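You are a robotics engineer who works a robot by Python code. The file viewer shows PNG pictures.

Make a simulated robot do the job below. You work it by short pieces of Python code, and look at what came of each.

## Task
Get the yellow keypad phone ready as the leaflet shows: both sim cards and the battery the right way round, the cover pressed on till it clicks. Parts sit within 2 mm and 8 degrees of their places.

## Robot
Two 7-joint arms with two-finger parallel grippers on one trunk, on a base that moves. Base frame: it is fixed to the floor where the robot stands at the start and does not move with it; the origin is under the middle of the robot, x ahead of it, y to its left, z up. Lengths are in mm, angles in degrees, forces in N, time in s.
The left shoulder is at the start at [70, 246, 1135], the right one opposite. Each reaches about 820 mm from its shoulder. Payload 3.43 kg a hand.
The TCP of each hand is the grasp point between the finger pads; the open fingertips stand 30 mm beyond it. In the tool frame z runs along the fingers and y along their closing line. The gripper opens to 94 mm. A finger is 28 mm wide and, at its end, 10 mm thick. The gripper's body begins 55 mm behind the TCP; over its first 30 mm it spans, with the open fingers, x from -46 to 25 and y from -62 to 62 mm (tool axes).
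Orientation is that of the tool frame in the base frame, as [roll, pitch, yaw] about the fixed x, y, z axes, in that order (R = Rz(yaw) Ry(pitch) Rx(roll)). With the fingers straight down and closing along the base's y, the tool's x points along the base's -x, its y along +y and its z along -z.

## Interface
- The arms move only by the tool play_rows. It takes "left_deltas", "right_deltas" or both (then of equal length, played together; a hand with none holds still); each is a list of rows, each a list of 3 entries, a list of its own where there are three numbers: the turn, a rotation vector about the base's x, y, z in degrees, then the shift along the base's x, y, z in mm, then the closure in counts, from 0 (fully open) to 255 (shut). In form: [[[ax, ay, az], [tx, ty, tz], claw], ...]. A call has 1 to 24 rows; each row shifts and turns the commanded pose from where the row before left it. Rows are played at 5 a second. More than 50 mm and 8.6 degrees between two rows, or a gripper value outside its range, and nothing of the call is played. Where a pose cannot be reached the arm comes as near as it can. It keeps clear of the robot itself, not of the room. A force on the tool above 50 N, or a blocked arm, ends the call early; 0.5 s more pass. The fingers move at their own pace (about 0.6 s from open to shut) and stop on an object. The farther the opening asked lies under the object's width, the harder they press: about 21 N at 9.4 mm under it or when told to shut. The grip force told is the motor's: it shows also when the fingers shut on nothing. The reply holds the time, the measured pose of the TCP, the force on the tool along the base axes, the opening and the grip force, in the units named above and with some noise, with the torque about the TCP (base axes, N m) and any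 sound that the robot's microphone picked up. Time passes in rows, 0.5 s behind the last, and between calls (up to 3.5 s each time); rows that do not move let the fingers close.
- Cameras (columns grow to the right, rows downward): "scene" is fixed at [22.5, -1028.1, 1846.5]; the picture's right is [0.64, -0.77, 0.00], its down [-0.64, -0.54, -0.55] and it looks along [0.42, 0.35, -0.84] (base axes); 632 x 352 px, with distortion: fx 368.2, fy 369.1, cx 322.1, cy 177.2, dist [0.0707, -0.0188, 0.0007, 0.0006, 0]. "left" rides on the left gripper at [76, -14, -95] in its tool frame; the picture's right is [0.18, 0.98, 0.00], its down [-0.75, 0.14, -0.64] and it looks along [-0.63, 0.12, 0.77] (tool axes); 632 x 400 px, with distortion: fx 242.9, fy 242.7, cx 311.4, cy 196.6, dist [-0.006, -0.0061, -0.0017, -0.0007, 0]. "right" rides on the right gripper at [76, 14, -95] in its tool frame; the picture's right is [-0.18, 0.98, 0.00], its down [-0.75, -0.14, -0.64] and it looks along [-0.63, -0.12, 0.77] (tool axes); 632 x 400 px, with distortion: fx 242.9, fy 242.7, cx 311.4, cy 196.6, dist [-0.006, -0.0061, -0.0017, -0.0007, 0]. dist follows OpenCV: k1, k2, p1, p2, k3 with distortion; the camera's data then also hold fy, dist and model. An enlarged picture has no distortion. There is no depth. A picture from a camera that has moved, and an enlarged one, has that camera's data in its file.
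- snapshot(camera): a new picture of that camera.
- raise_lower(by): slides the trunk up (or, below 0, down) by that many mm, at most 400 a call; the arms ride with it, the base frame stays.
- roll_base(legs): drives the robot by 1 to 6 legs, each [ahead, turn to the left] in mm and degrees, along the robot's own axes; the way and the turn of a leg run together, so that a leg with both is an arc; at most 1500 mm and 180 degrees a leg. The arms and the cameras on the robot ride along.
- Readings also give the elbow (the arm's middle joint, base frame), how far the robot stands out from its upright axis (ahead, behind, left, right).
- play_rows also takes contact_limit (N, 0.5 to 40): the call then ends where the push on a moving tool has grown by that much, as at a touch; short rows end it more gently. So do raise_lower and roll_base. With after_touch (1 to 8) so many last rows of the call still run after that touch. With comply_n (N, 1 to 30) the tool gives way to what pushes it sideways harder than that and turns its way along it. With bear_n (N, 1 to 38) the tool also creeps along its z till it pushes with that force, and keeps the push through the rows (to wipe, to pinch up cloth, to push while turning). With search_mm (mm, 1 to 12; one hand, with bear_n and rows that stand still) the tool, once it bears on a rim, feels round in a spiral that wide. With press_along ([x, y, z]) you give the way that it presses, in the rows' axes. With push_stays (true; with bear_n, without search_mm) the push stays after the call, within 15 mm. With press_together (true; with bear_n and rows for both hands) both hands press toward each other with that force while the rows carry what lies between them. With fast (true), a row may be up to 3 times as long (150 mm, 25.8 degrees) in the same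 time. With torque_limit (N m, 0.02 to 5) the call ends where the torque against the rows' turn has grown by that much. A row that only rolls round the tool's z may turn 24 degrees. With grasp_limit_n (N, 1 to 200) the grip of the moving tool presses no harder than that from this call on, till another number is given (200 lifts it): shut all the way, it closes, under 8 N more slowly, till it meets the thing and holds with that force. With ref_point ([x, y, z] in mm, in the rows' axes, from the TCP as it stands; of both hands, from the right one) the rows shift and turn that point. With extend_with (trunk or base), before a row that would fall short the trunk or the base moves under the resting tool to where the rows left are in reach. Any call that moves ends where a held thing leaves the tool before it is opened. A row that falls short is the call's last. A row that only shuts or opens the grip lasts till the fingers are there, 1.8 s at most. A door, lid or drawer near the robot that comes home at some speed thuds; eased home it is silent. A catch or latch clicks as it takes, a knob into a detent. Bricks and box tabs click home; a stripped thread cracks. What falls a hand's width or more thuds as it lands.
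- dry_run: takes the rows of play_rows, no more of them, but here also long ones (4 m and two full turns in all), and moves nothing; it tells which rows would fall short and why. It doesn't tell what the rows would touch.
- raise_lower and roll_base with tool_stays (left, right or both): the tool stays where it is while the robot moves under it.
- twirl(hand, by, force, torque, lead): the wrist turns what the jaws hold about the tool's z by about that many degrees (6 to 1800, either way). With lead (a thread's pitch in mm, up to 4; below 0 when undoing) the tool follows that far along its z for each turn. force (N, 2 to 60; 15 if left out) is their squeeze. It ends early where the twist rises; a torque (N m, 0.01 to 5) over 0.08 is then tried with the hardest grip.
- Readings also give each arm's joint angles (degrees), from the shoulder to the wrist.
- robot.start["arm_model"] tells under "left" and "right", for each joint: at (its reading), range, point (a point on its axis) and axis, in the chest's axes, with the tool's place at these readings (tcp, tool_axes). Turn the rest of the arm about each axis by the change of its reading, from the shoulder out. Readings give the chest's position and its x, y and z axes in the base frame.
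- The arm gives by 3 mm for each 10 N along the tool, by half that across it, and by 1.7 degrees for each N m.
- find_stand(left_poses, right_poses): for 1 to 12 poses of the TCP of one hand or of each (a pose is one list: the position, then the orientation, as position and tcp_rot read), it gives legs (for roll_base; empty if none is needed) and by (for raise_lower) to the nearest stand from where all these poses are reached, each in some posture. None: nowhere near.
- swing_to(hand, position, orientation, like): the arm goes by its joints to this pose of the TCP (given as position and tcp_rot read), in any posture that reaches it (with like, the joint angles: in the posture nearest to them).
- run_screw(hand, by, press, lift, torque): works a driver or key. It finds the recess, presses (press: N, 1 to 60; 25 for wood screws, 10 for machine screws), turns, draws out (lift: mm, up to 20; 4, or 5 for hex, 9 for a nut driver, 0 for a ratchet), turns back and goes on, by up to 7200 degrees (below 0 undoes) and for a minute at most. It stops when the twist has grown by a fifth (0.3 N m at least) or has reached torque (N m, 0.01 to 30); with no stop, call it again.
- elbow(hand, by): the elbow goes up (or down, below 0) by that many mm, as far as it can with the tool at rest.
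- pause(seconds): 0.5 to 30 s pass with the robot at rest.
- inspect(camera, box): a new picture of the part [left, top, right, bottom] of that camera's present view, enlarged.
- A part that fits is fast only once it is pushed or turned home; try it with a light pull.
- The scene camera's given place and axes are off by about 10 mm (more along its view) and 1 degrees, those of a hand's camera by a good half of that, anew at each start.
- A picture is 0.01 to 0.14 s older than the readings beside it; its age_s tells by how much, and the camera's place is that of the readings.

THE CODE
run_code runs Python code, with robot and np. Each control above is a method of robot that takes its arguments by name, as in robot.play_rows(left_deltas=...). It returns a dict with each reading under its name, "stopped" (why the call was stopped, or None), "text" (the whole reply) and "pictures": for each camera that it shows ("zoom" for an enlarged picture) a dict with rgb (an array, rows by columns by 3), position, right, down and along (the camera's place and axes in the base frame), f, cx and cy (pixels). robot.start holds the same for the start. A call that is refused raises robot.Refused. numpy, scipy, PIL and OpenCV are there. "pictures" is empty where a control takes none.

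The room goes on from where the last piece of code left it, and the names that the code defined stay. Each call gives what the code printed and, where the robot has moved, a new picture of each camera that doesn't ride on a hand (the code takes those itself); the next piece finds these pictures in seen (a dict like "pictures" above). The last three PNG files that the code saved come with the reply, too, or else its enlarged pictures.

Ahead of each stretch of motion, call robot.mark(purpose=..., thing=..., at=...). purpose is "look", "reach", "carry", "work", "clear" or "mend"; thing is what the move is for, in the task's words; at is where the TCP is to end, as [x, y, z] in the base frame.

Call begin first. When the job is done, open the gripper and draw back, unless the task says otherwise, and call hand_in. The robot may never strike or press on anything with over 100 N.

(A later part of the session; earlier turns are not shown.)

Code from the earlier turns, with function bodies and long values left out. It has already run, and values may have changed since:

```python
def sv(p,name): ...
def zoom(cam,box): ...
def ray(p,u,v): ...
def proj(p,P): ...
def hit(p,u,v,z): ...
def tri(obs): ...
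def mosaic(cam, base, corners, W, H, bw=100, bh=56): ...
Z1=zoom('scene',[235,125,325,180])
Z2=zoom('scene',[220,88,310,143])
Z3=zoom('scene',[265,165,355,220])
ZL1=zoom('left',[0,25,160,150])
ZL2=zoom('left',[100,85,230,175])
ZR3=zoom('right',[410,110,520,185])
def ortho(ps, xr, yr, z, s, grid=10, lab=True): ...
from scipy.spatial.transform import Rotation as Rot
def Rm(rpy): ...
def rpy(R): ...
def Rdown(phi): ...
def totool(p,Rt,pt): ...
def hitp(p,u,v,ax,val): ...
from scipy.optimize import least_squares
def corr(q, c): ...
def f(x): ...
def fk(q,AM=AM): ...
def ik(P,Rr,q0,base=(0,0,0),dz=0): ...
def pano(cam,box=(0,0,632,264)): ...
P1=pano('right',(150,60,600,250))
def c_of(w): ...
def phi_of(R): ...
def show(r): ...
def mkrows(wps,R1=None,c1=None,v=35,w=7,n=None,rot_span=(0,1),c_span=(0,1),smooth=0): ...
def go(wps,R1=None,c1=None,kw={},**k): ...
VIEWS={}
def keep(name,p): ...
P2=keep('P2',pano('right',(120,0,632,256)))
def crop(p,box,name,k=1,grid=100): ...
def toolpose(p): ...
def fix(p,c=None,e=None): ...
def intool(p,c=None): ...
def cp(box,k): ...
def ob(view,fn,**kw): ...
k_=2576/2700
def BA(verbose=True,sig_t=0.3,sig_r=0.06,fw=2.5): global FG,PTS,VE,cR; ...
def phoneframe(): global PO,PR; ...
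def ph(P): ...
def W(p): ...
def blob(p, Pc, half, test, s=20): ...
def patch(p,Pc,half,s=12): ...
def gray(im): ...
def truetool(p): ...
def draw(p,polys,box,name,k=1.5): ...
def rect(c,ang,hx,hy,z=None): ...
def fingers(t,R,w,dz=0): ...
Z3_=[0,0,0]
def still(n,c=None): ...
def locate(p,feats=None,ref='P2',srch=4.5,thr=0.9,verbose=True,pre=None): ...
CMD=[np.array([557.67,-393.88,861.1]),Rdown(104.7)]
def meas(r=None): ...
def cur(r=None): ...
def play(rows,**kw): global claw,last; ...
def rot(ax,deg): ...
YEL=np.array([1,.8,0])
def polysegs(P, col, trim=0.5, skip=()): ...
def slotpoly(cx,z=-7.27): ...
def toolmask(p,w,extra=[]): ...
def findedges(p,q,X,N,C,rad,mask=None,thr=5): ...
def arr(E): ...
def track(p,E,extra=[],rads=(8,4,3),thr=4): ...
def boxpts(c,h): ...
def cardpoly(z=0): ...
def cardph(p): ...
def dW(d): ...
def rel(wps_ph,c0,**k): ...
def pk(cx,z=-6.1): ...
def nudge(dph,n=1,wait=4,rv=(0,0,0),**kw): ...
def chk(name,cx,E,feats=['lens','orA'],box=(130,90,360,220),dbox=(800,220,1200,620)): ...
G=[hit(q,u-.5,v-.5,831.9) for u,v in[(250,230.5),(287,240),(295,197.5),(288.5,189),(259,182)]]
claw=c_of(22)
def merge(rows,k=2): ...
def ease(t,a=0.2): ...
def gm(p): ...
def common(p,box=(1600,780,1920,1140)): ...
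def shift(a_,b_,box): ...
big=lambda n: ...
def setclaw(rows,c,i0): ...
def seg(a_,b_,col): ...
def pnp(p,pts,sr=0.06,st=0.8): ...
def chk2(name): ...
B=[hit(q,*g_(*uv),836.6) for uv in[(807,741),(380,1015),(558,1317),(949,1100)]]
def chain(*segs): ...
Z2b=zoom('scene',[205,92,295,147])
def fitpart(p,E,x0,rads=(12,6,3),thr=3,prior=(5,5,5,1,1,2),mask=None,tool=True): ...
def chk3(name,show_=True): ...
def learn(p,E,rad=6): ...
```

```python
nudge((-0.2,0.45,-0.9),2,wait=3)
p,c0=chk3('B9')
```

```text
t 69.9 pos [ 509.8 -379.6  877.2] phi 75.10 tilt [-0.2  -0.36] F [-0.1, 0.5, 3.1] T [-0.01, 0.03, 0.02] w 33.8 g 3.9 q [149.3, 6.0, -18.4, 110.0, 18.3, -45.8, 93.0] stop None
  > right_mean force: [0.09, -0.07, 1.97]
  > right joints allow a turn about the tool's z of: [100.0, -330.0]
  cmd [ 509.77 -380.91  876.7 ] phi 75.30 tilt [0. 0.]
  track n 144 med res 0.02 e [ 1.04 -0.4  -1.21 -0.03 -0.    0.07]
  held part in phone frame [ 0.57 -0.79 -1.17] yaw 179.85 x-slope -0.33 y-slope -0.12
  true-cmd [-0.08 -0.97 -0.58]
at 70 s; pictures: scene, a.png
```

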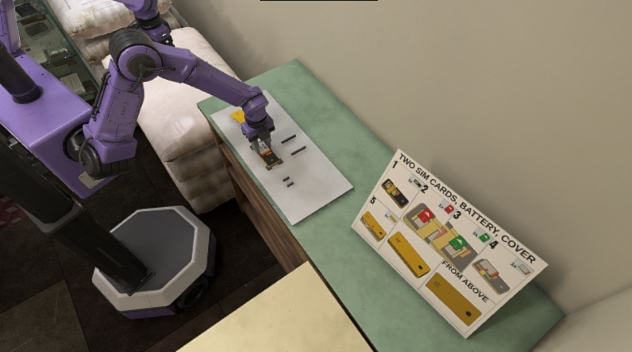

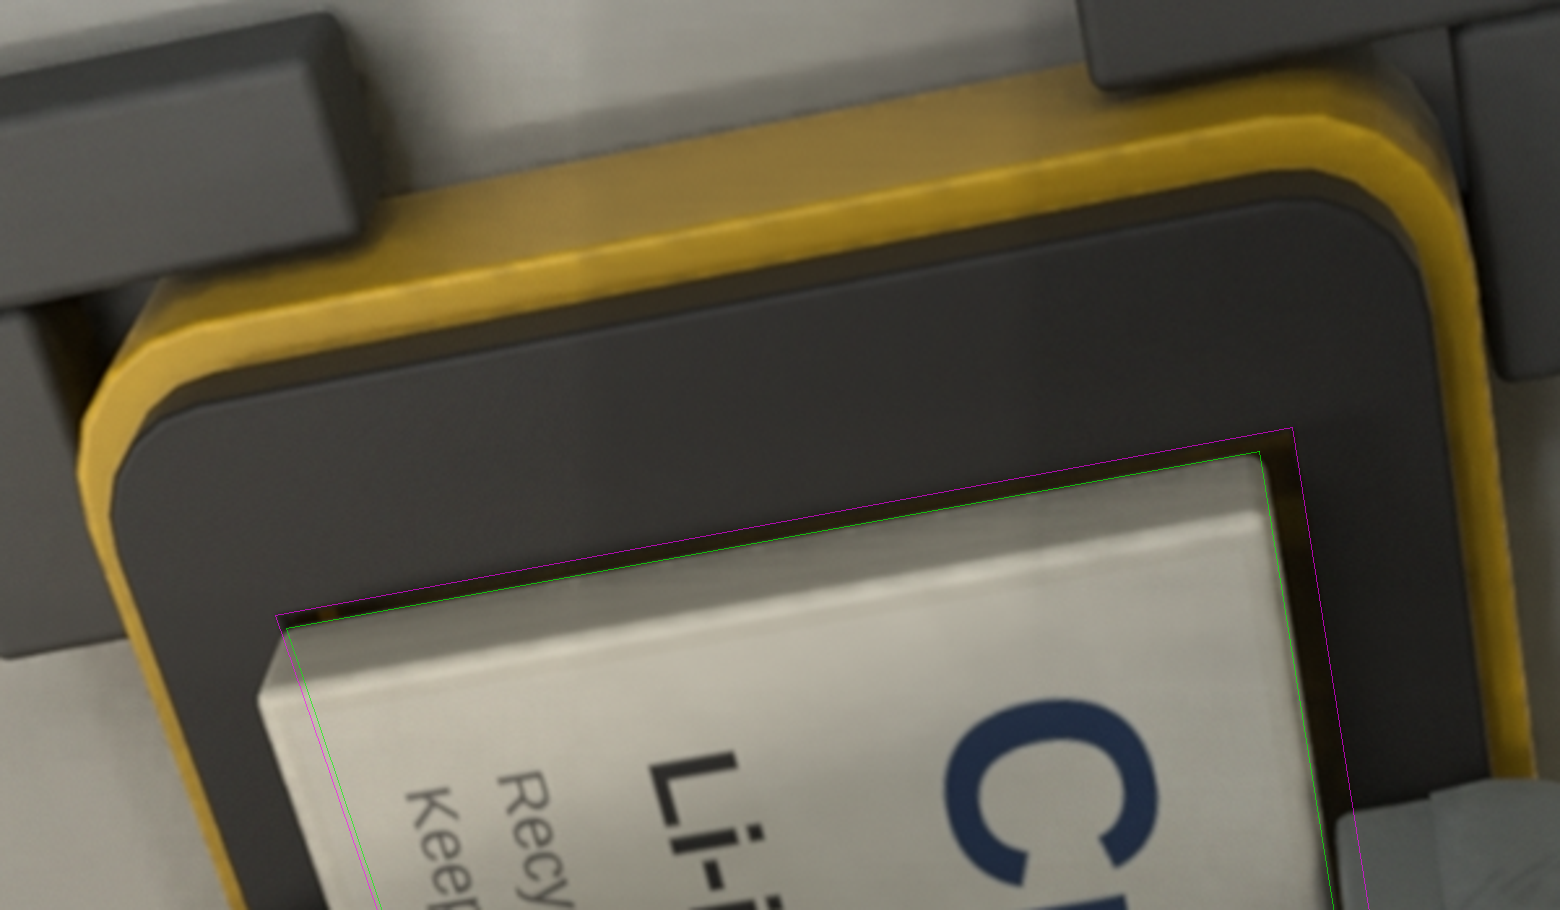

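```python
nudge((0,0.65,0.1),2,wait=3)
p,c0=chk3('B10')
```

```text
t 71.0 pos [ 510.1 -380.3  876.2] phi 75.20 tilt [0.12 0.07] F [0.0, 1.2, 0.0] T [0.01, 0.01, -0.01] w 33.8 g 3.3 q [149.5, 6.4, -18.5, 110.0, 18.3, -45.5, 92.6] stop None
  > right_mean force: [0.05, 0.05, -0.19]
  > right joints allow a turn about the tool's z of: [100.0, -330.0]
  cmd [ 510.39 -381.08  876.8 ] phi 75.30 tilt [0. 0.]
  track n 144 med res 0.01 e [-1.61 -0.29 -0.88 -0.05  0.01  0.04]
  held part in phone frame [ 0.92 -0.08 -1.63] yaw 179.92 x-slope 0.05 y-slope 0.11
  true-cmd [ 0.5  -1.05 -1.12]
at 71 s; pictures: scene, a.png
```

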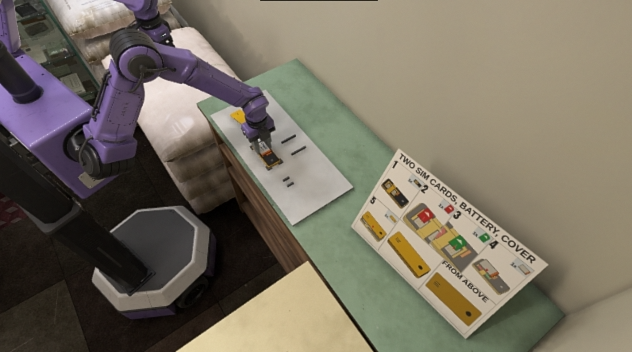

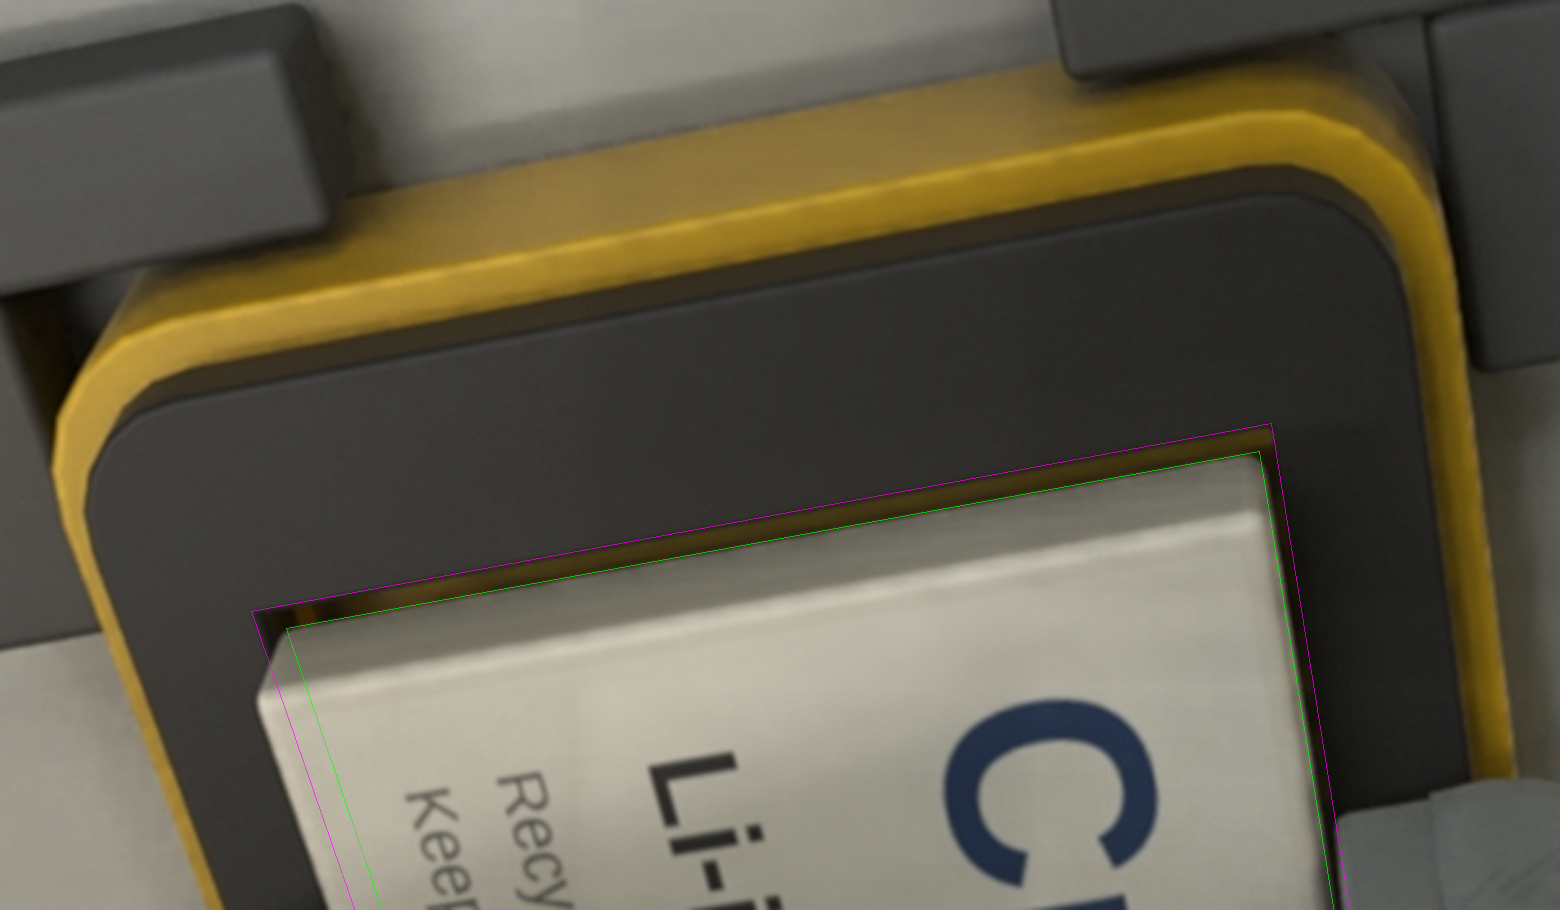

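```python
nudge((-0.3,0,-2.0),3,wait=3)
p,c0=chk3('B11')
```

```text
t 72.3 pos [ 510.8 -381.2  874.6] phi 75.20 tilt [0.12 0.07] F [-0.1, 0.6, -0.7] T [0.02, 0.01, 0.02] w 33.8 g 4.4 q [149.2, 6.6, -18.5, 109.8, 18.2, -45.3, 92.5] stop None
  > right_mean force: [-0.32, 0.46, -0.04]
  > right joints allow a turn about the tool's z of: [100.0, -330.0]
  cmd [ 510.47 -380.79  874.8 ] phi 75.30 tilt [0. 0.]
  track n 143 med res 0.01 e [-1.    1.56 -0.79 -0.03  0.01 -0.  ]
  held part in phone frame [ 1.03  0.44 -3.06] yaw 179.96 x-slope 0.13 y-slope 0.25
  true-cmd [ 0.96 -0.61 -0.56]
at 72 s; pictures: scene, a.png
```

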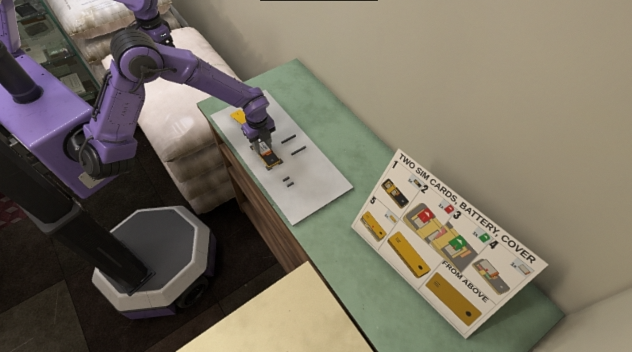

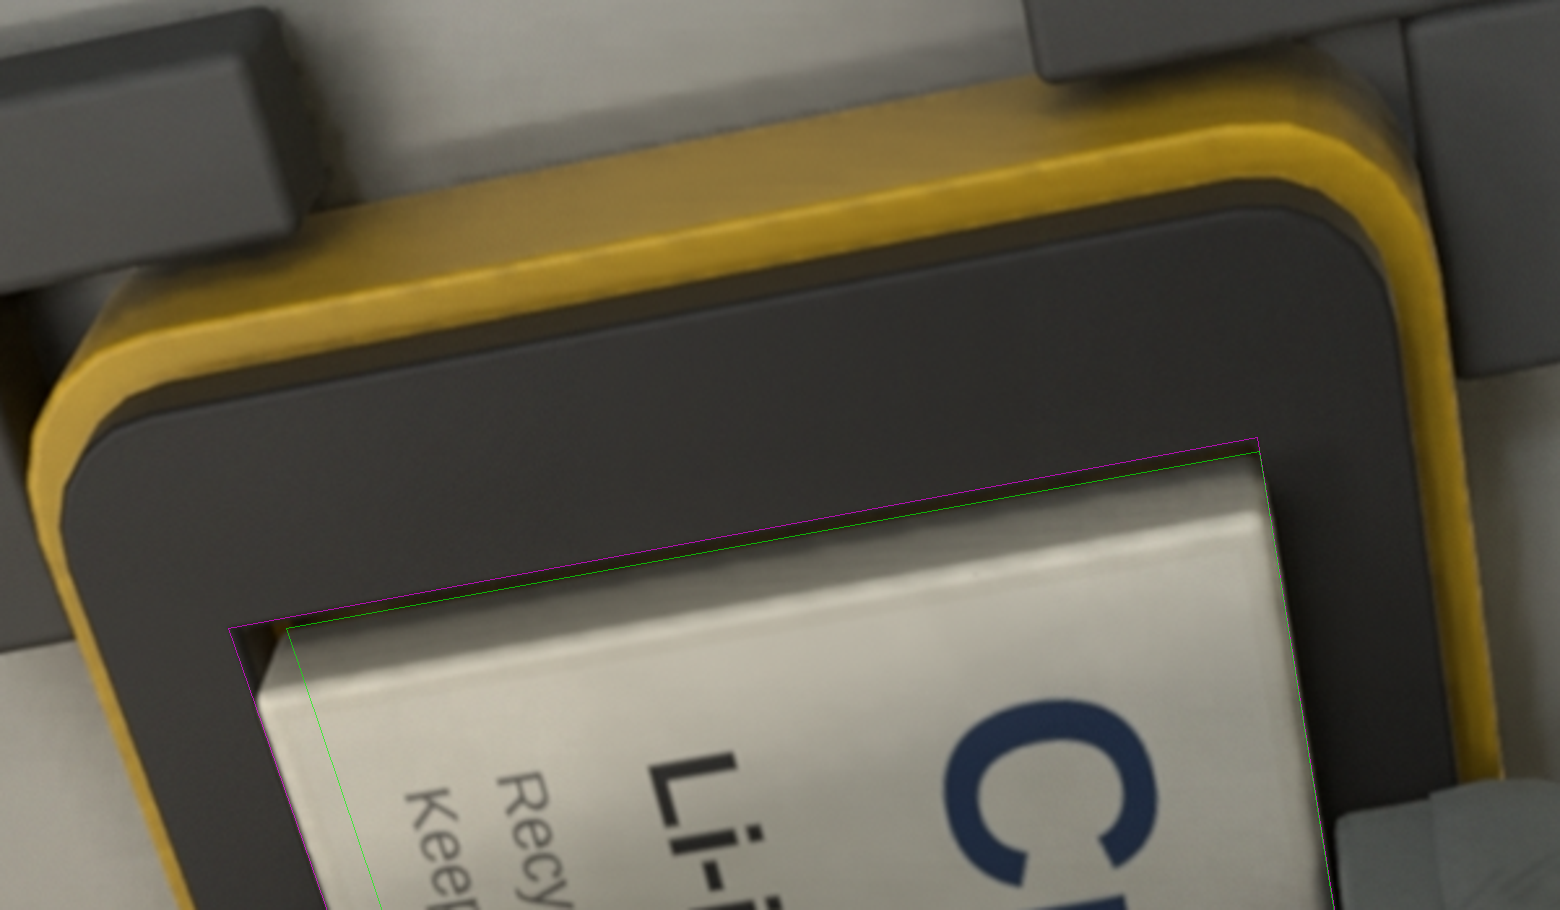

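```python
robot.mark(purpose='clear',thing='battery',at=[float(x) for x in CMD[0]])
d=dW((-0.5,-0.4,-0.4))
play([[Z3_,[float(x) for x in d],claw]]+still(1)+still(2,c_of(39)))
p,c0=chk3('B12');crop(p,(100,50,1000,1100),'b.png',1.3)
sv(zoom('scene',[235,125,325,180]),'c.png')
```

```text
t 73.2 pos [ 510.2 -379.6  874.6] phi 75.20 tilt [ 0.1  -0.03] F [-0.3, -0.6, 1.0] T [-0.02, 0.02, -0.02] w 38.8 g 0.0 q [149.0, 6.4, -18.3, 109.8, 18.3, -45.3, 92.6] stop None
  > right_mean force: [-0.04, -0.4, 0.55]
  > right joints allow a turn about the tool's z of: [100.0, -330.0]
  cmd [ 510.21 -380.2   874.4 ] phi 75.30 tilt [0. 0.]
  track n 142 med res 0.01 e [-0.92  0.83 -1.35 -0.01  0.    0.01]
  held part in phone frame [ 0.1   0.18 -3.56] yaw 179.92 x-slope 0.05 y-slope 0.13
  true-cmd [ 0.48 -0.39 -0.66]
at 73 s; pictures: scene, a.png, b.png, c.png
```

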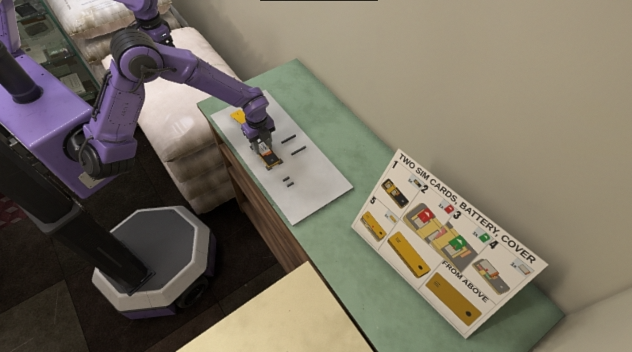

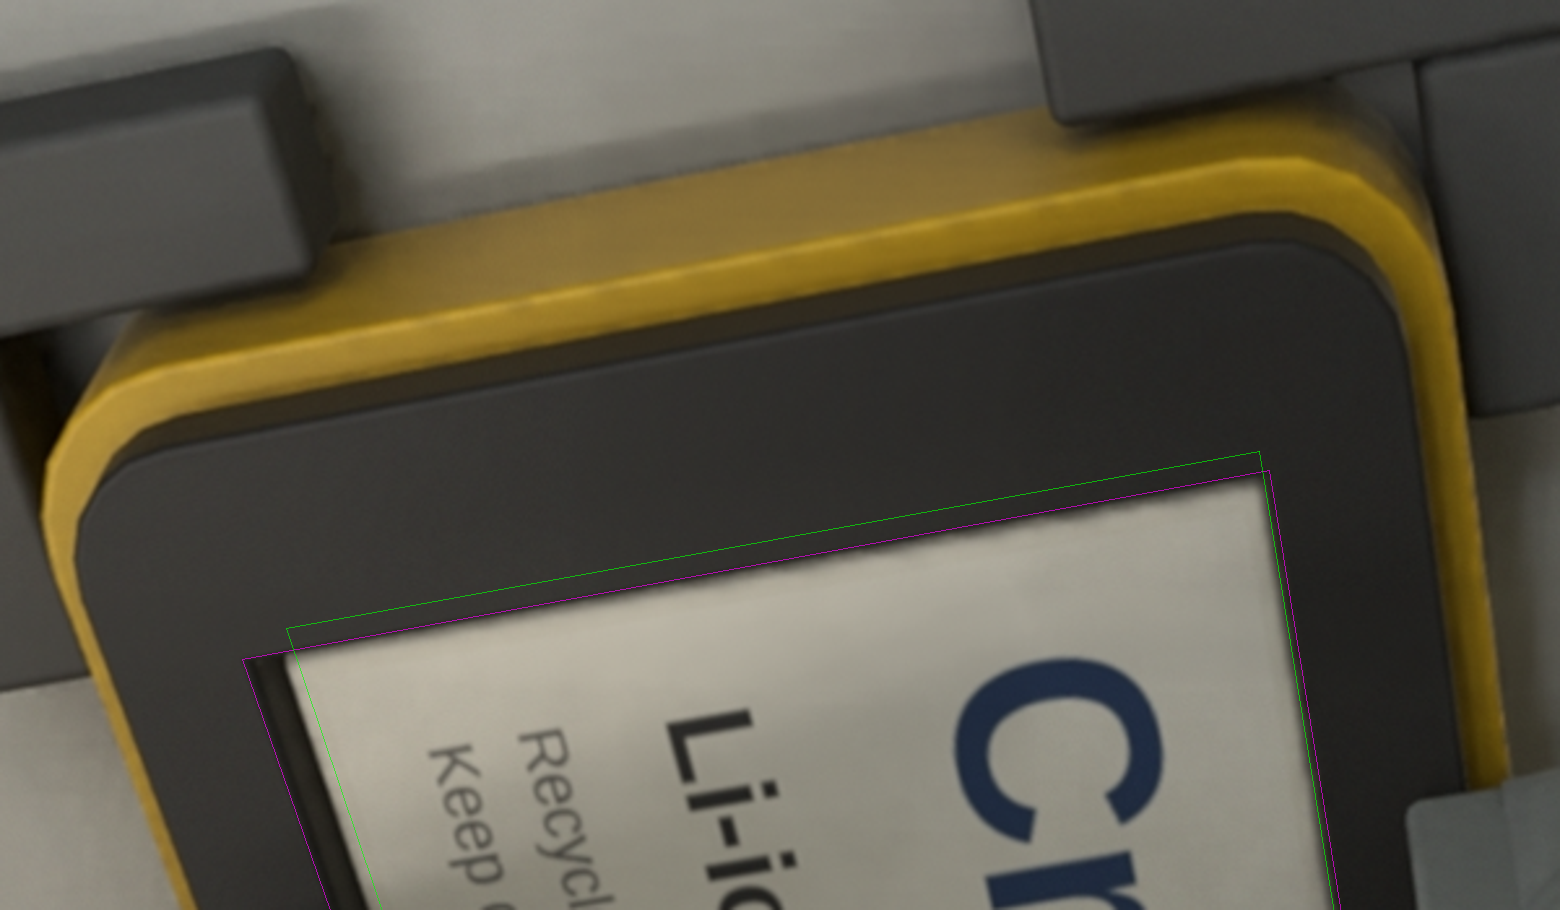

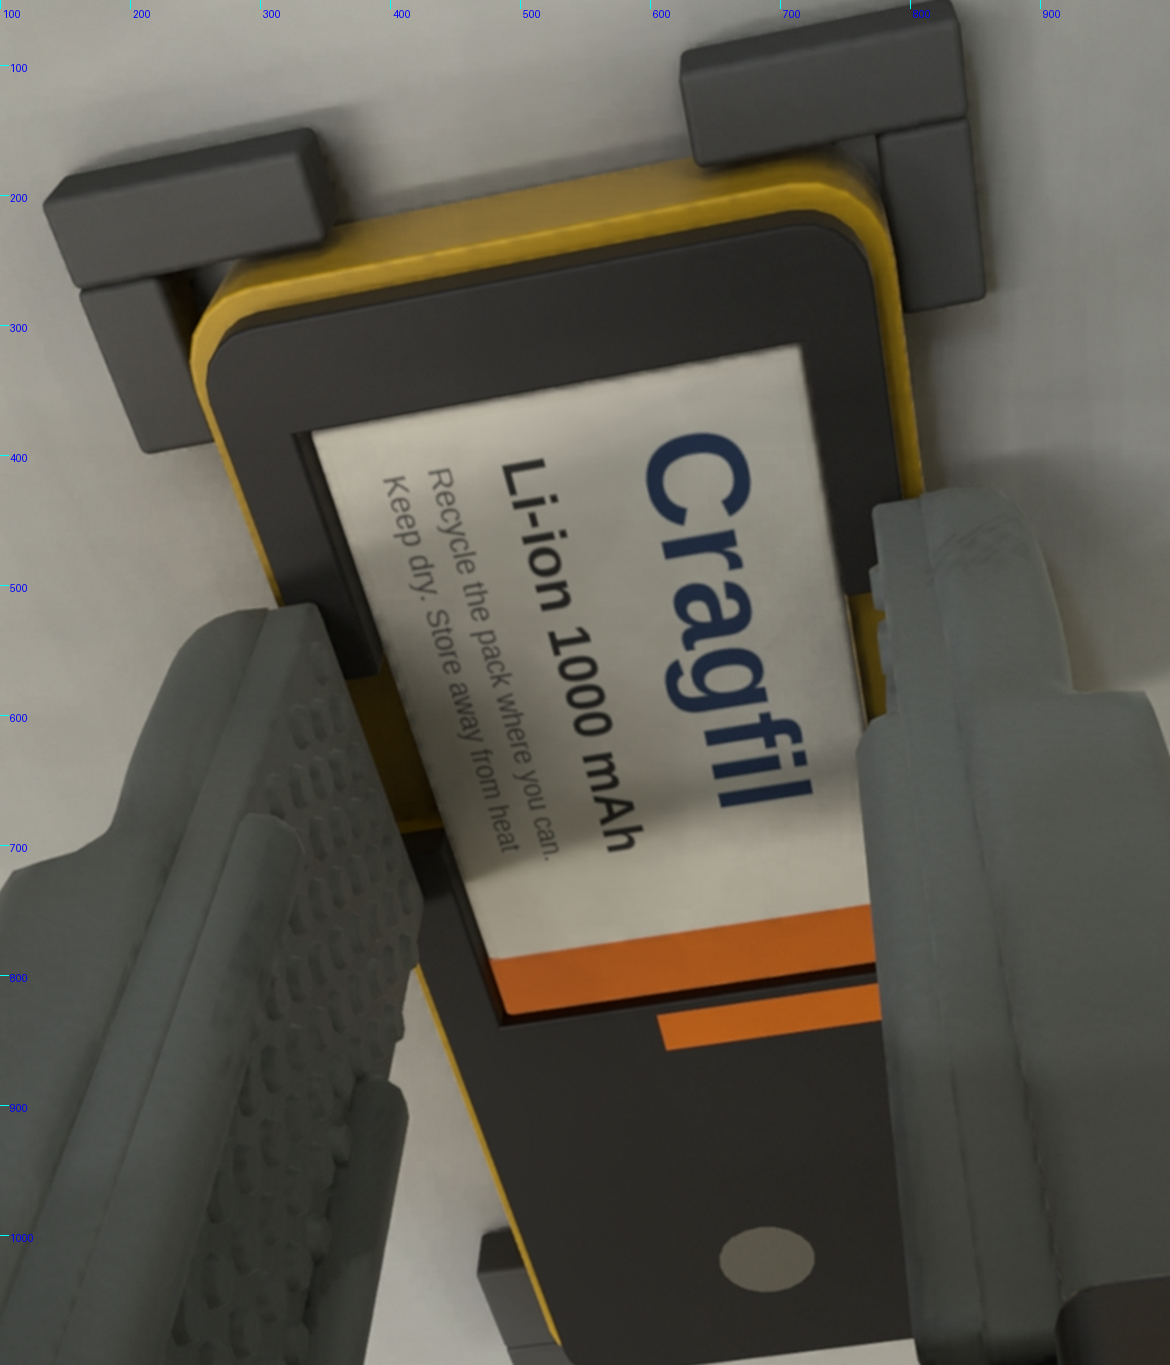

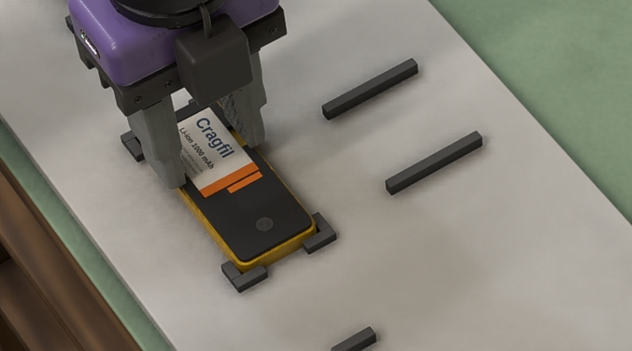

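```python
def adj(p,x):
    q=dict(p);Rr=Rot.from_rotvec(x[3:],degrees=True).as_matrix();q['position']=np.array(p['position'])+x[:3]
    for k in('right','down','along'): q[k]=Rr@np.array(p[k])
    return q
def calib(obs,st,sr):
    s_=least_squares(lambda x:np.concatenate([(proj(adj(p_,x),X)-np.array(uv)+.5)/1.0 for p_,X,uv in obs]+[x[:3]/st,x[3:]/sr]),np.zeros(6),loss='soft_l1');print(s_.x,s_.fun[:-6]);return s_.x
xS=calib([(Z1,PTS['lens'],(264,224.5)),(Z1,PTS['r1'],(265,130)),(Z1,PTS['r2'],(279.5,111)),(Z1,PTS['r3'],(318,126)),(Z2,B[0],(269,167)),(Z2,B[2],(369,131)),(Z2,B[3],(322,110)),(Z3,G[0],(473.5,178)),(Z3,G[1],(463,155)),(Z3,G[4],(428,193))],15,1.5)
xL=calib([(ZL1,PTS['lens'],(71.5,101.5)),(ZL1,PTS['r1'],(275.5,234)),(ZL1,PTS['r2'],(295.5,263)),(ZL1,PTS['r3'],(247,265.5)),(ZL2,B[0],(312,297)),(ZL2,B[1],(225,293))],6,.6)
q1=fix(P1,e=VE['P1']);q2=fix(P2,e=VE['P2']);q3=fix(ZR3,e=VE['ZR1']);qS=adj(Z2b,xS);qL=adj(ZL2,xL)
k1=lambda u,v:(q1,u/k_-.5,v/k_-.5)
CV={}
for n_,obs in dict(lens=[k1(1675,513.5),(q2,*cp((2200,0),1.3)(394,425)),(qS,326.5,209.8),(qL,204.7,165.7)],
    a1=[k1(1982,469),(q3,340,220.5),(qS,223,137),(qL,442.5,209)],a2=[k1(1938,473.5),(q3,307,224),(qS,234.5,147.5),(qL,410,201.5)],
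    c1=[k1(1970,491),(q3,332,237),(qS,233.5,131.5),(qL,445,225.5)],c2=[k1(1926,495.5),(q3,300,240),(qS,245.5,141.5),(qL,413,219)]).items():
    CV[n_],e_=tri(obs);print(n_,CV[n_],e_)
crop(P1,(1650,380,2200,650),'a.png',2.8,50)
```

```text
[ -2.25 -14.44   2.02   0.38  -0.91  -0.33] [ 0.17 -0.15  0.17  0.55 -1.09  0.47  0.35  0.03  0.21 -0.86  0.04  0.06 -0.15 -0.04  0.58  0.27 -0.33 -0.31 -0.22 -0.13]
[ 1.97 -2.21  2.88  0.11 -0.1   0.41] [ 0.01  0.14 -0.94 -0.51 -0.48 -0.57  3.39  0.36 -1.4  -0.24  2.24  0.79]
lens [ 564.3  -271.36  840.79] [0.11, 0.04, 0.15, 0.11]
a1 [ 565.01 -185.3   841.71] [0.14, 0.04, 0.12, 0.07]
a2 [ 563.98 -197.26  841.82] [0.48, 0.38, 0.8, 0.24]
c1 [ 572.81 -185.75  840.46] [0.06, 0.21, 0.17, 0.05]
c2 [ 571.97 -197.66  840.52] [0.6, 0.25, 0.81, 0.29]
at 73 s; pictures: a.png
```

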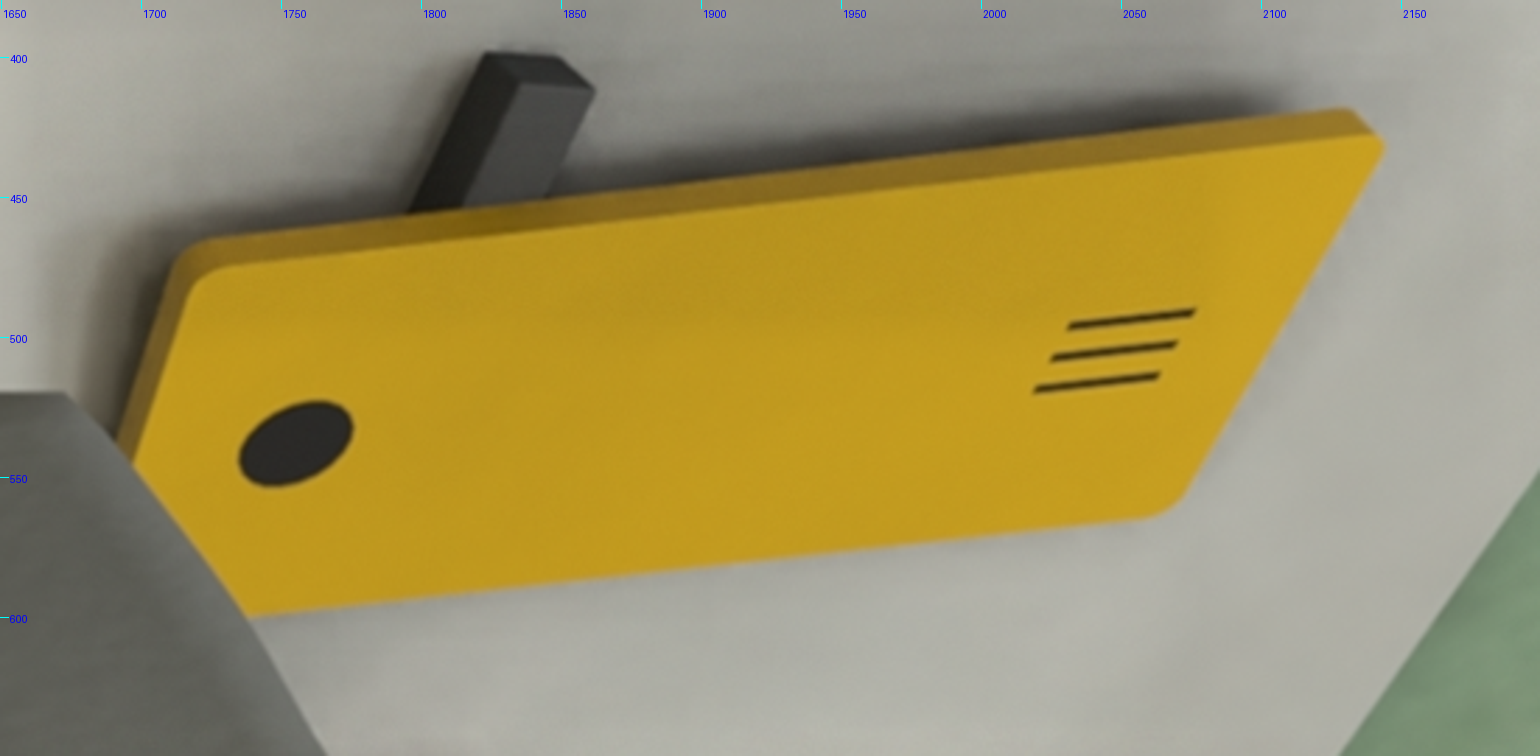

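```python
h1=cp((1650,380),2.8);h2=cp((2200,0),1.3);I_=lambda u,v:(u-.5,v-.5)
# cover frame: origin top centre, X toward lens, Z up. Edges: (axis of line, sign, level)
EO=[(q1,h1(*uv),k) for uv,k in[((300,260),'-Yt'),((800,199),'-Yt'),((1300,140),'-Yt'),((300,229),'-Yb'),((1320,109),'-Yb'),((300,611),'+Yt'),((700,567),'+Yt'),((1120,521),'+Yt'),((1360,196),'-Xt'),((1210,456),'-Xt'),((180,318),'+Xt'),((140,445),'+Xt'),((160,305),'+Xb'),((125,412),'+Xb')]]
EO+=[(q2,h2(*uv),k) for uv,k in[((250,218),'-Yt'),((550,22),'-Yt'),((200,201),'-Yb'),((400,71),'-Yb'),((300,714),'+Yt'),((700,493),'+Yt'),((1100,273),'+Yt'),((147,400),'+Xt'),((175,700),'+Xt'),((112,400),'+Xb'),((145,700),'+Xb')]]
EO+=[(qS,I_(*uv),k) for uv,k in[((270,123),'+Yt'),((360,192),'+Yt'),((205,133),'-Xt'),((235,117),'-Xt'),((200,163),'-Yb'),((300,241),'-Yb')]]
EO+=[(qL,I_(*uv),k) for uv,k in[((180,100),'-Yb'),((440,159),'-Yb'),((200,211),'+Yt'),((360,246),'+Yt'),((150,130),'+Xt'),((170,183),'+Xt')]]
PO_=[(q1,h1(296,443.5),'l'),(q2,h2(393,424.5),'l'),(qS,I_(327,210.3),'l'),(qL,I_(205.2,166.2),'l')]
def cres(x):
    c_=x[:3];Rr=Rot.from_euler('xyz',x[3:6],degrees=True).as_matrix();hl,hw,th,lx=x[6:];r=[]
    for q_,uv,k in EO:
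        s_=1 if k[0]=='+' else -1;z_=0 if k[2]=='t' else -th
        A_,B_=((-40,s_*hw,z_),(40,s_*hw,z_)) if k[1]=='Y' else((s_*hl,-15,z_),(s_*hl,15,z_))
        a_,b_=proj(q_,c_+np.array([A_,B_])@Rr.T);d=(b_-a_)/np.linalg.norm(b_-a_);r.append(d[0]*(uv[1]-a_[1])-d[1]*(uv[0]-a_[0]))
    for q_,uv,k in PO_: r+=list(proj(q_,c_+Rr@[lx,0,0.1])-uv)
    return np.array(r)
s_=least_squares(cres,[566,-231,841,-12,0,-93,56,24,4.2,40],loss='soft_l1');xc=s_.x;print(xc,s_.fun)
RC=Rot.from_euler('xyz',xc[3:6],degrees=True).as_matrix();print([xc[:3]+RC@[a_*xc[6],b_*xc[7],-xc[8]] for a_ in(1,-1) for b_ in(1,-1)])
blk=[hit(q1,*h1(*uv),839) for uv in[(522,82),(597,89)]];print(blk,[ph(b_) for b_ in blk],[(b_+dW((0,18,0))-xc[:3])@RC for b_ in blk],[(b_-xc[:3])@RC for b_ in blk])
q=fix(VIEWS['G9'],e=VIEWS['G9']['e']);g_=cp((300,150),1);print('phone ends',ph(hit(q,*g_(1256,300),PO[2])),ph(hit(q,*g_(187,502),PO[2])),ph(hit(q,*g_(178,502),PO[2]-3)))
q=fix(P1,e=VE['P1']);g_=cp((1030,260),3.5);print(ph(hit(q,*g_(228,500),PO[2])),ph(hit(q,*g_(204,500),PO[2]-3)))
```

```text
[ 566.03 -231.88  841.18  -10.79    0.91  -92.56   55.42   24.27    4.64   39.52] [-0.76  0.43  0.9  -0.89 -0.29 -0.48 -0.14  0.14  0.78 -0.35  0.5  -0.06  0.14  0.33 -0.5   0.2   1.19  0.09  0.32  0.51  0.02 -0.11  0.43 -0.26 -0.32 -2.03
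 -1.01 -0.11 -0.83  0.99  1.53 -0.91 -1.9   1.27 -0.16 -0.56  0.86  0.16 -0.38 -0.29 -0.48  0.23  0.08  0.06 -0.57]
[array([ 586.51, -288.12,  831.2 ]), array([ 538.87, -286.13,  840.29]), array([ 591.46, -177.4 ,  832.96]), array([ 543.82, -175.41,  842.05])]
[array([ 528.34, -255.43,  839.  ]), array([ 530.42, -248.12,  839.  ])] [array([-126.46,  -13.84,   -5.  ]), array([-134.07,  -13.69,   -5.  ])] [array([ 29.06, -18.36,  -5.25]), array([ 21.66, -16.61,  -5.03])] [array([ 25.25, -35.62,  -8.6 ]), array([ 17.85, -33.88,  -8.39])]
phone ends [74.38 -1.16  0.  ] [-33.81   6.6    0.  ] [-35.7   5.3  -3. ]
[74.7  -2.85  0.  ] [76.13 -1.39 -3.  ]
at 73 s; pictures: none, as the robot has not moved
```

```python
RCg=Rot.from_euler('xyz',[xc[3],0.4,xc[5]],degrees=True).as_matrix()
R4=np.stack([-RCg[:,0],RCg[:,1],-RCg[:,2]],1)
grasp=xc[:3]-R4@[0,0.7,27.8];tg=xc[:3]-R4@[0,0.7,40];p0=CMD[0].copy()
robot.mark(purpose='reach',thing='cover',at=[float(x) for x in grasp])
rows=setclaw(chain((p0+[0,0,14],CMD[1],2),(p0+[12,35,26],Rdown(78),2),(tg-R4[:,2]*14+[0,-6,0],R4,5),(tg,R4,2)),c_of(54),3)
print(robot.dry_run(right_deltas=rows)['text'])
play(rows+still(2,c_of(54)))
p=keep('C1',pano('right',(130,0,430,245)));crop(p,(300,0,1600,1300),'a.png',1.15);print(toolpose(p)[0],np.degrees(toolpose(p)[1][:2,2]))
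sv(zoom('scene',[235,125,325,180]),'c.png')
```

```text
every row is in reach
t 76.3 pos [ 573.7 -232.3  880.5] phi 87.30 tilt [-10.61   0.89] F [-0.2, 0.7, -0.2] T [-0.01, 0.0, 0.0] w 53.7 g 0.1 q [137.7, -5.1, -2.8, 89.8, 27.1, -69.3, 107.8] stop None
  > right_mean force: [-0.02, 0.01, -0.33]
  > right joints allow a turn about the tool's z of: [70.0, -340.0]
  cmd [ 572.81 -232.45  880.6 ] phi 87.44 tilt [-10.7    0.87]
[ 572.06 -232.93  880.07] [-10.67   1.09]
at 76 s; pictures: scene, a.png, c.png
```

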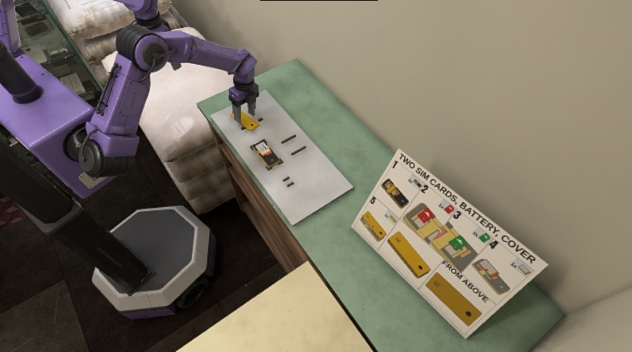

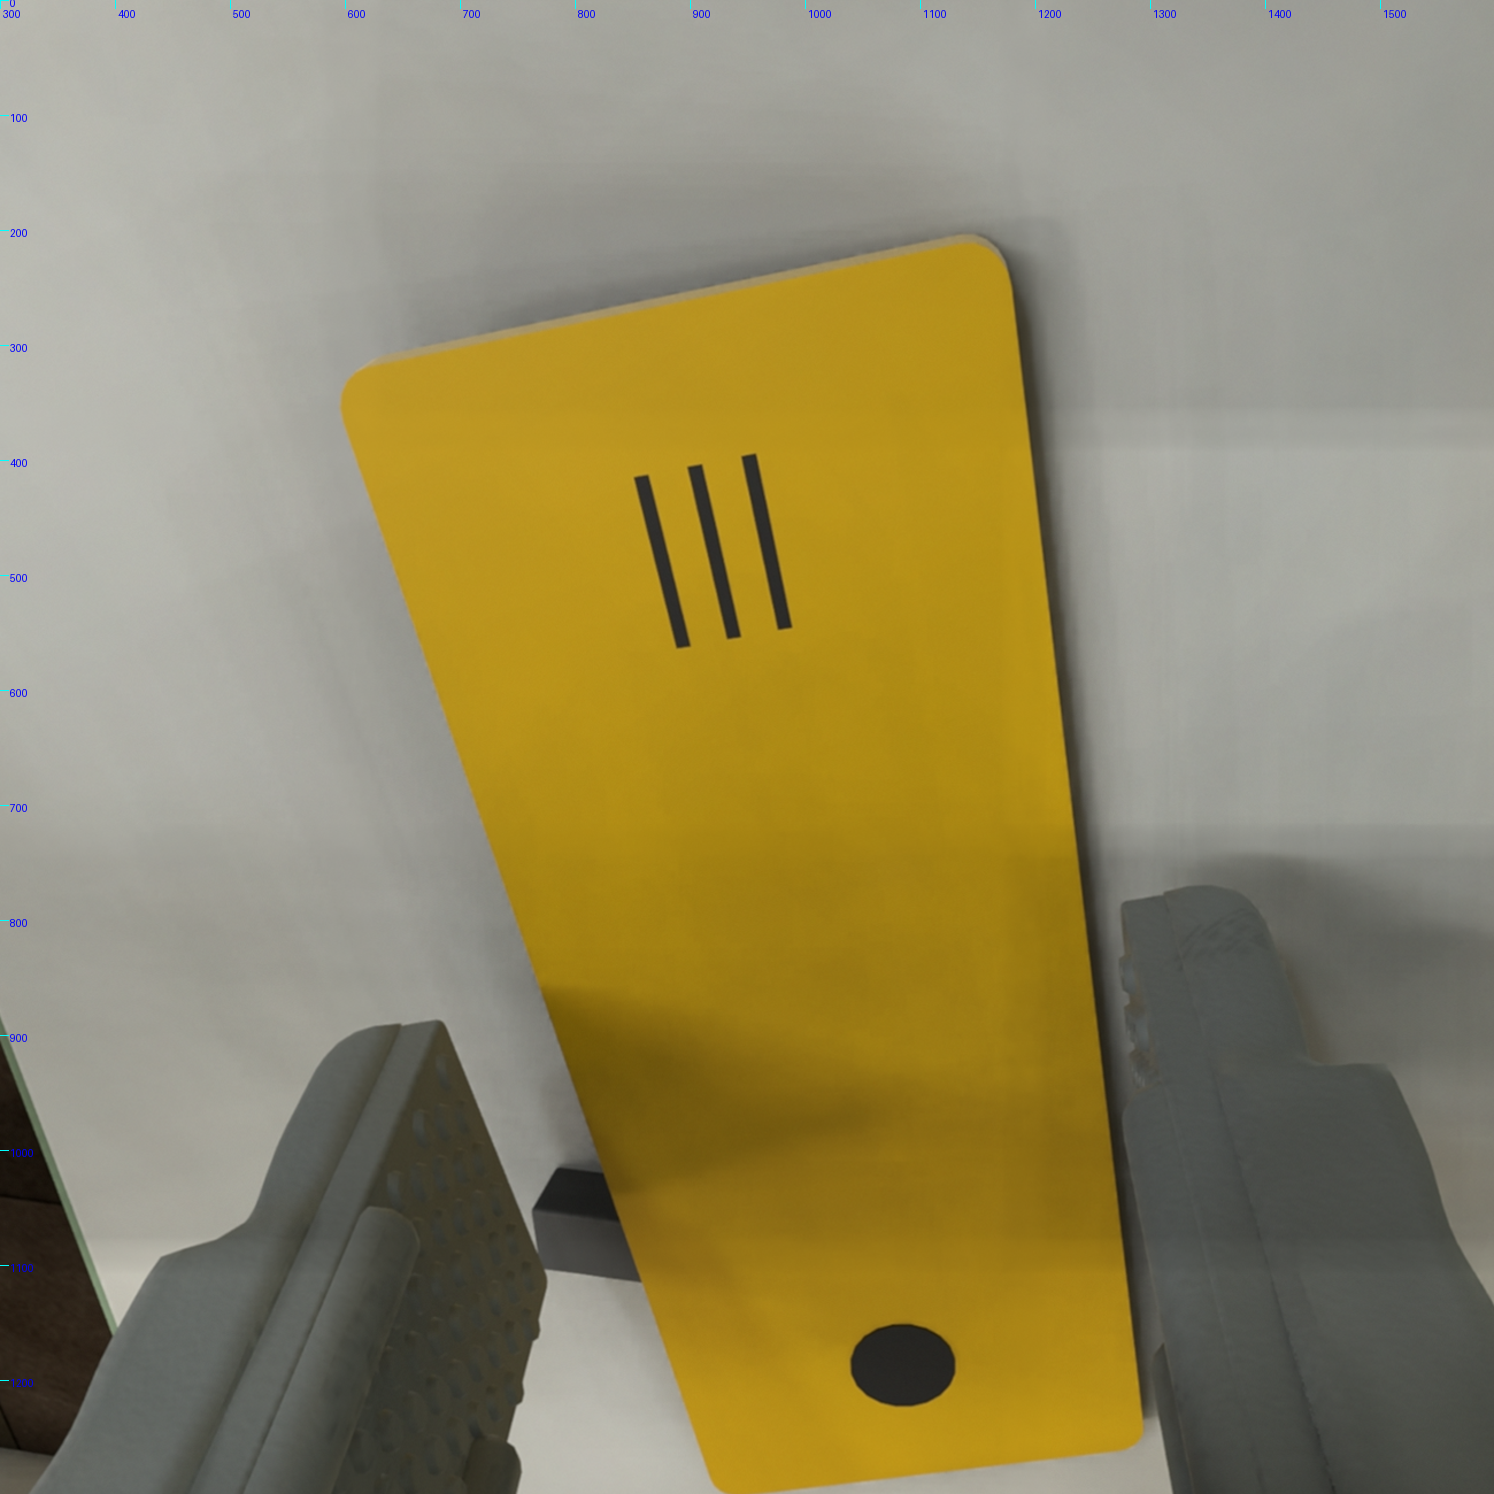

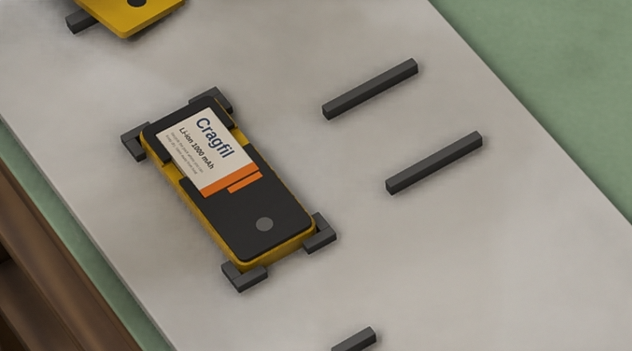

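```python
YG=np.array([.5,.3,-1.])
def covermodel(hl=56,hw=24,lx=-40,sx=40):
    E=polysegs([(-hl,-hw,0),(hl,-hw,0),(hl,hw,0),(-hl,hw,0)],YG,trim=6)
    E+=[(np.array([lx+5.5*np.cos(a_),5.5*np.sin(a_),-.1]),-np.array([np.cos(a_),np.sin(a_),0]),-YEL/np.linalg.norm(YEL)) for a_ in np.linspace(0,2*np.pi,40,endpoint=False)]
    for y_ in(-4,0,4): E+=polysegs([(sx-6,y_-.55,-.1),(sx+6,y_-.55,-.1),(sx+6,y_+.55,-.1),(sx-6,y_+.55,-.1)],-YEL,trim=.5)
    return E
E_CV=covermodel()
x=fitpart(p,E_CV,[0,0.7,40,0,0,0],rads=(20,10,5,3),prior=(5,5,5,3,3,3),mask=toolmask(p,54))
def report(p,x,E=None):
    X,N,C=arr(E or E_CV);Rr=Rot.from_rotvec(x[3:],degrees=True).as_matrix();q=totool(intool(p),Rr,x[:3])
    ok,m,n=findedges(p,q,X,N,C,4,toolmask(p,p['w']),3);H=np.array([hitp(q,*uv,2,X[i,2]) for i,uv in enumerate(m)])
    for nm,sel,ax in[('y-',X[:,1]==-24,1),('y+',X[:,1]==24,1),('x+',X[:,0]==56,0),('x-',X[:,0]==-56,0)]:
        v=H[sel&ok,ax];print(nm,len(v),v[[0,len(v)//2,-1]] if len(v) else'',end='; ')
    sel=(np.hypot(X[:,0]+40,X[:,1])<6)&ok;print('lens',H[sel].mean(0) if sel.any() else'')
report(p,x)
t,R=toolpose(p);Rr=R@Rot.from_rotvec(x[3:],degrees=True).as_matrix();print([t+R@x[:3]+Rr@[a_*52,b_*24,4.4] for a_ in(1,-1) for b_ in(1,-1)])
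```

```text
part n 536 med 0.02 [ 1.41  1.21 40.82 -1.01 -0.47  0.27]
y- 140 [-24.   -23.97 -24.  ]; y+ 140 [24. 24. 24.]; x+ 60 [55.98 56.   56.  ]; x- 60 [-56.   -55.96 -56.  ]; lens [-40.07  -0.02  -0.1 ]
[array([ 591.34, -180.08,  831.4 ]), array([ 544.1 , -177.58,  839.54]), array([ 585.84, -283.94,  831.3 ]), array([ 538.6 , -281.44,  839.44])]
at 76 s; pictures: none, as the robot has not moved
```

```python
Rx=Rot.from_rotvec(x[3:],degrees=True).as_matrix();Rn=CMD[1]@Rx
tg=CMD[0]+CMD[1]@x[:3]-Rn@[0,0.7,27.6]
play(mkrows([tg],Rn,n=5)+still(2))
p=keep('C2',pano('right',(170,20,400,245)))
x=fitpart(p,E_CV,[0,0.7,27.6,0,0,0],rads=(20,10,5,3),prior=(5,5,5,3,3,3),mask=toolmask(p,54));report(p,x)
```

```text
t 77.8 pos [ 570.8 -230.3  867.3] phi 87.30 tilt [-9.54  0.45] F [-0.7, 1.1, 0.9] T [0.04, 0.01, -0.02] w 53.7 g 0.0 q [137.2, -6.0, -2.9, 91.5, 26.2, -65.3, 106.5] stop None
  > right_mean force: [-0.5, 0.03, 0.7]
  > right joints allow a turn about the tool's z of: [70.0, -340.0]
  cmd [ 570.44 -230.62  867.6 ] phi 87.26 tilt [-9.73  0.36]
  part n 536 med 0.01 [-0.09  0.91 27.4   0.11  0.03  0.21]
y- 140 [-23.97 -23.97 -24.  ]; y+ 140 [24.   24.02 24.  ]; x+ 60 [55.98 56.   56.  ]; x- 60 [-55.96 -55.96 -56.  ]; lens [-40.08  -0.02  -0.1 ]
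at 78 s; pictures: scene, 628_zoom.png, 629_zoom.png, 630_zoom.png
```

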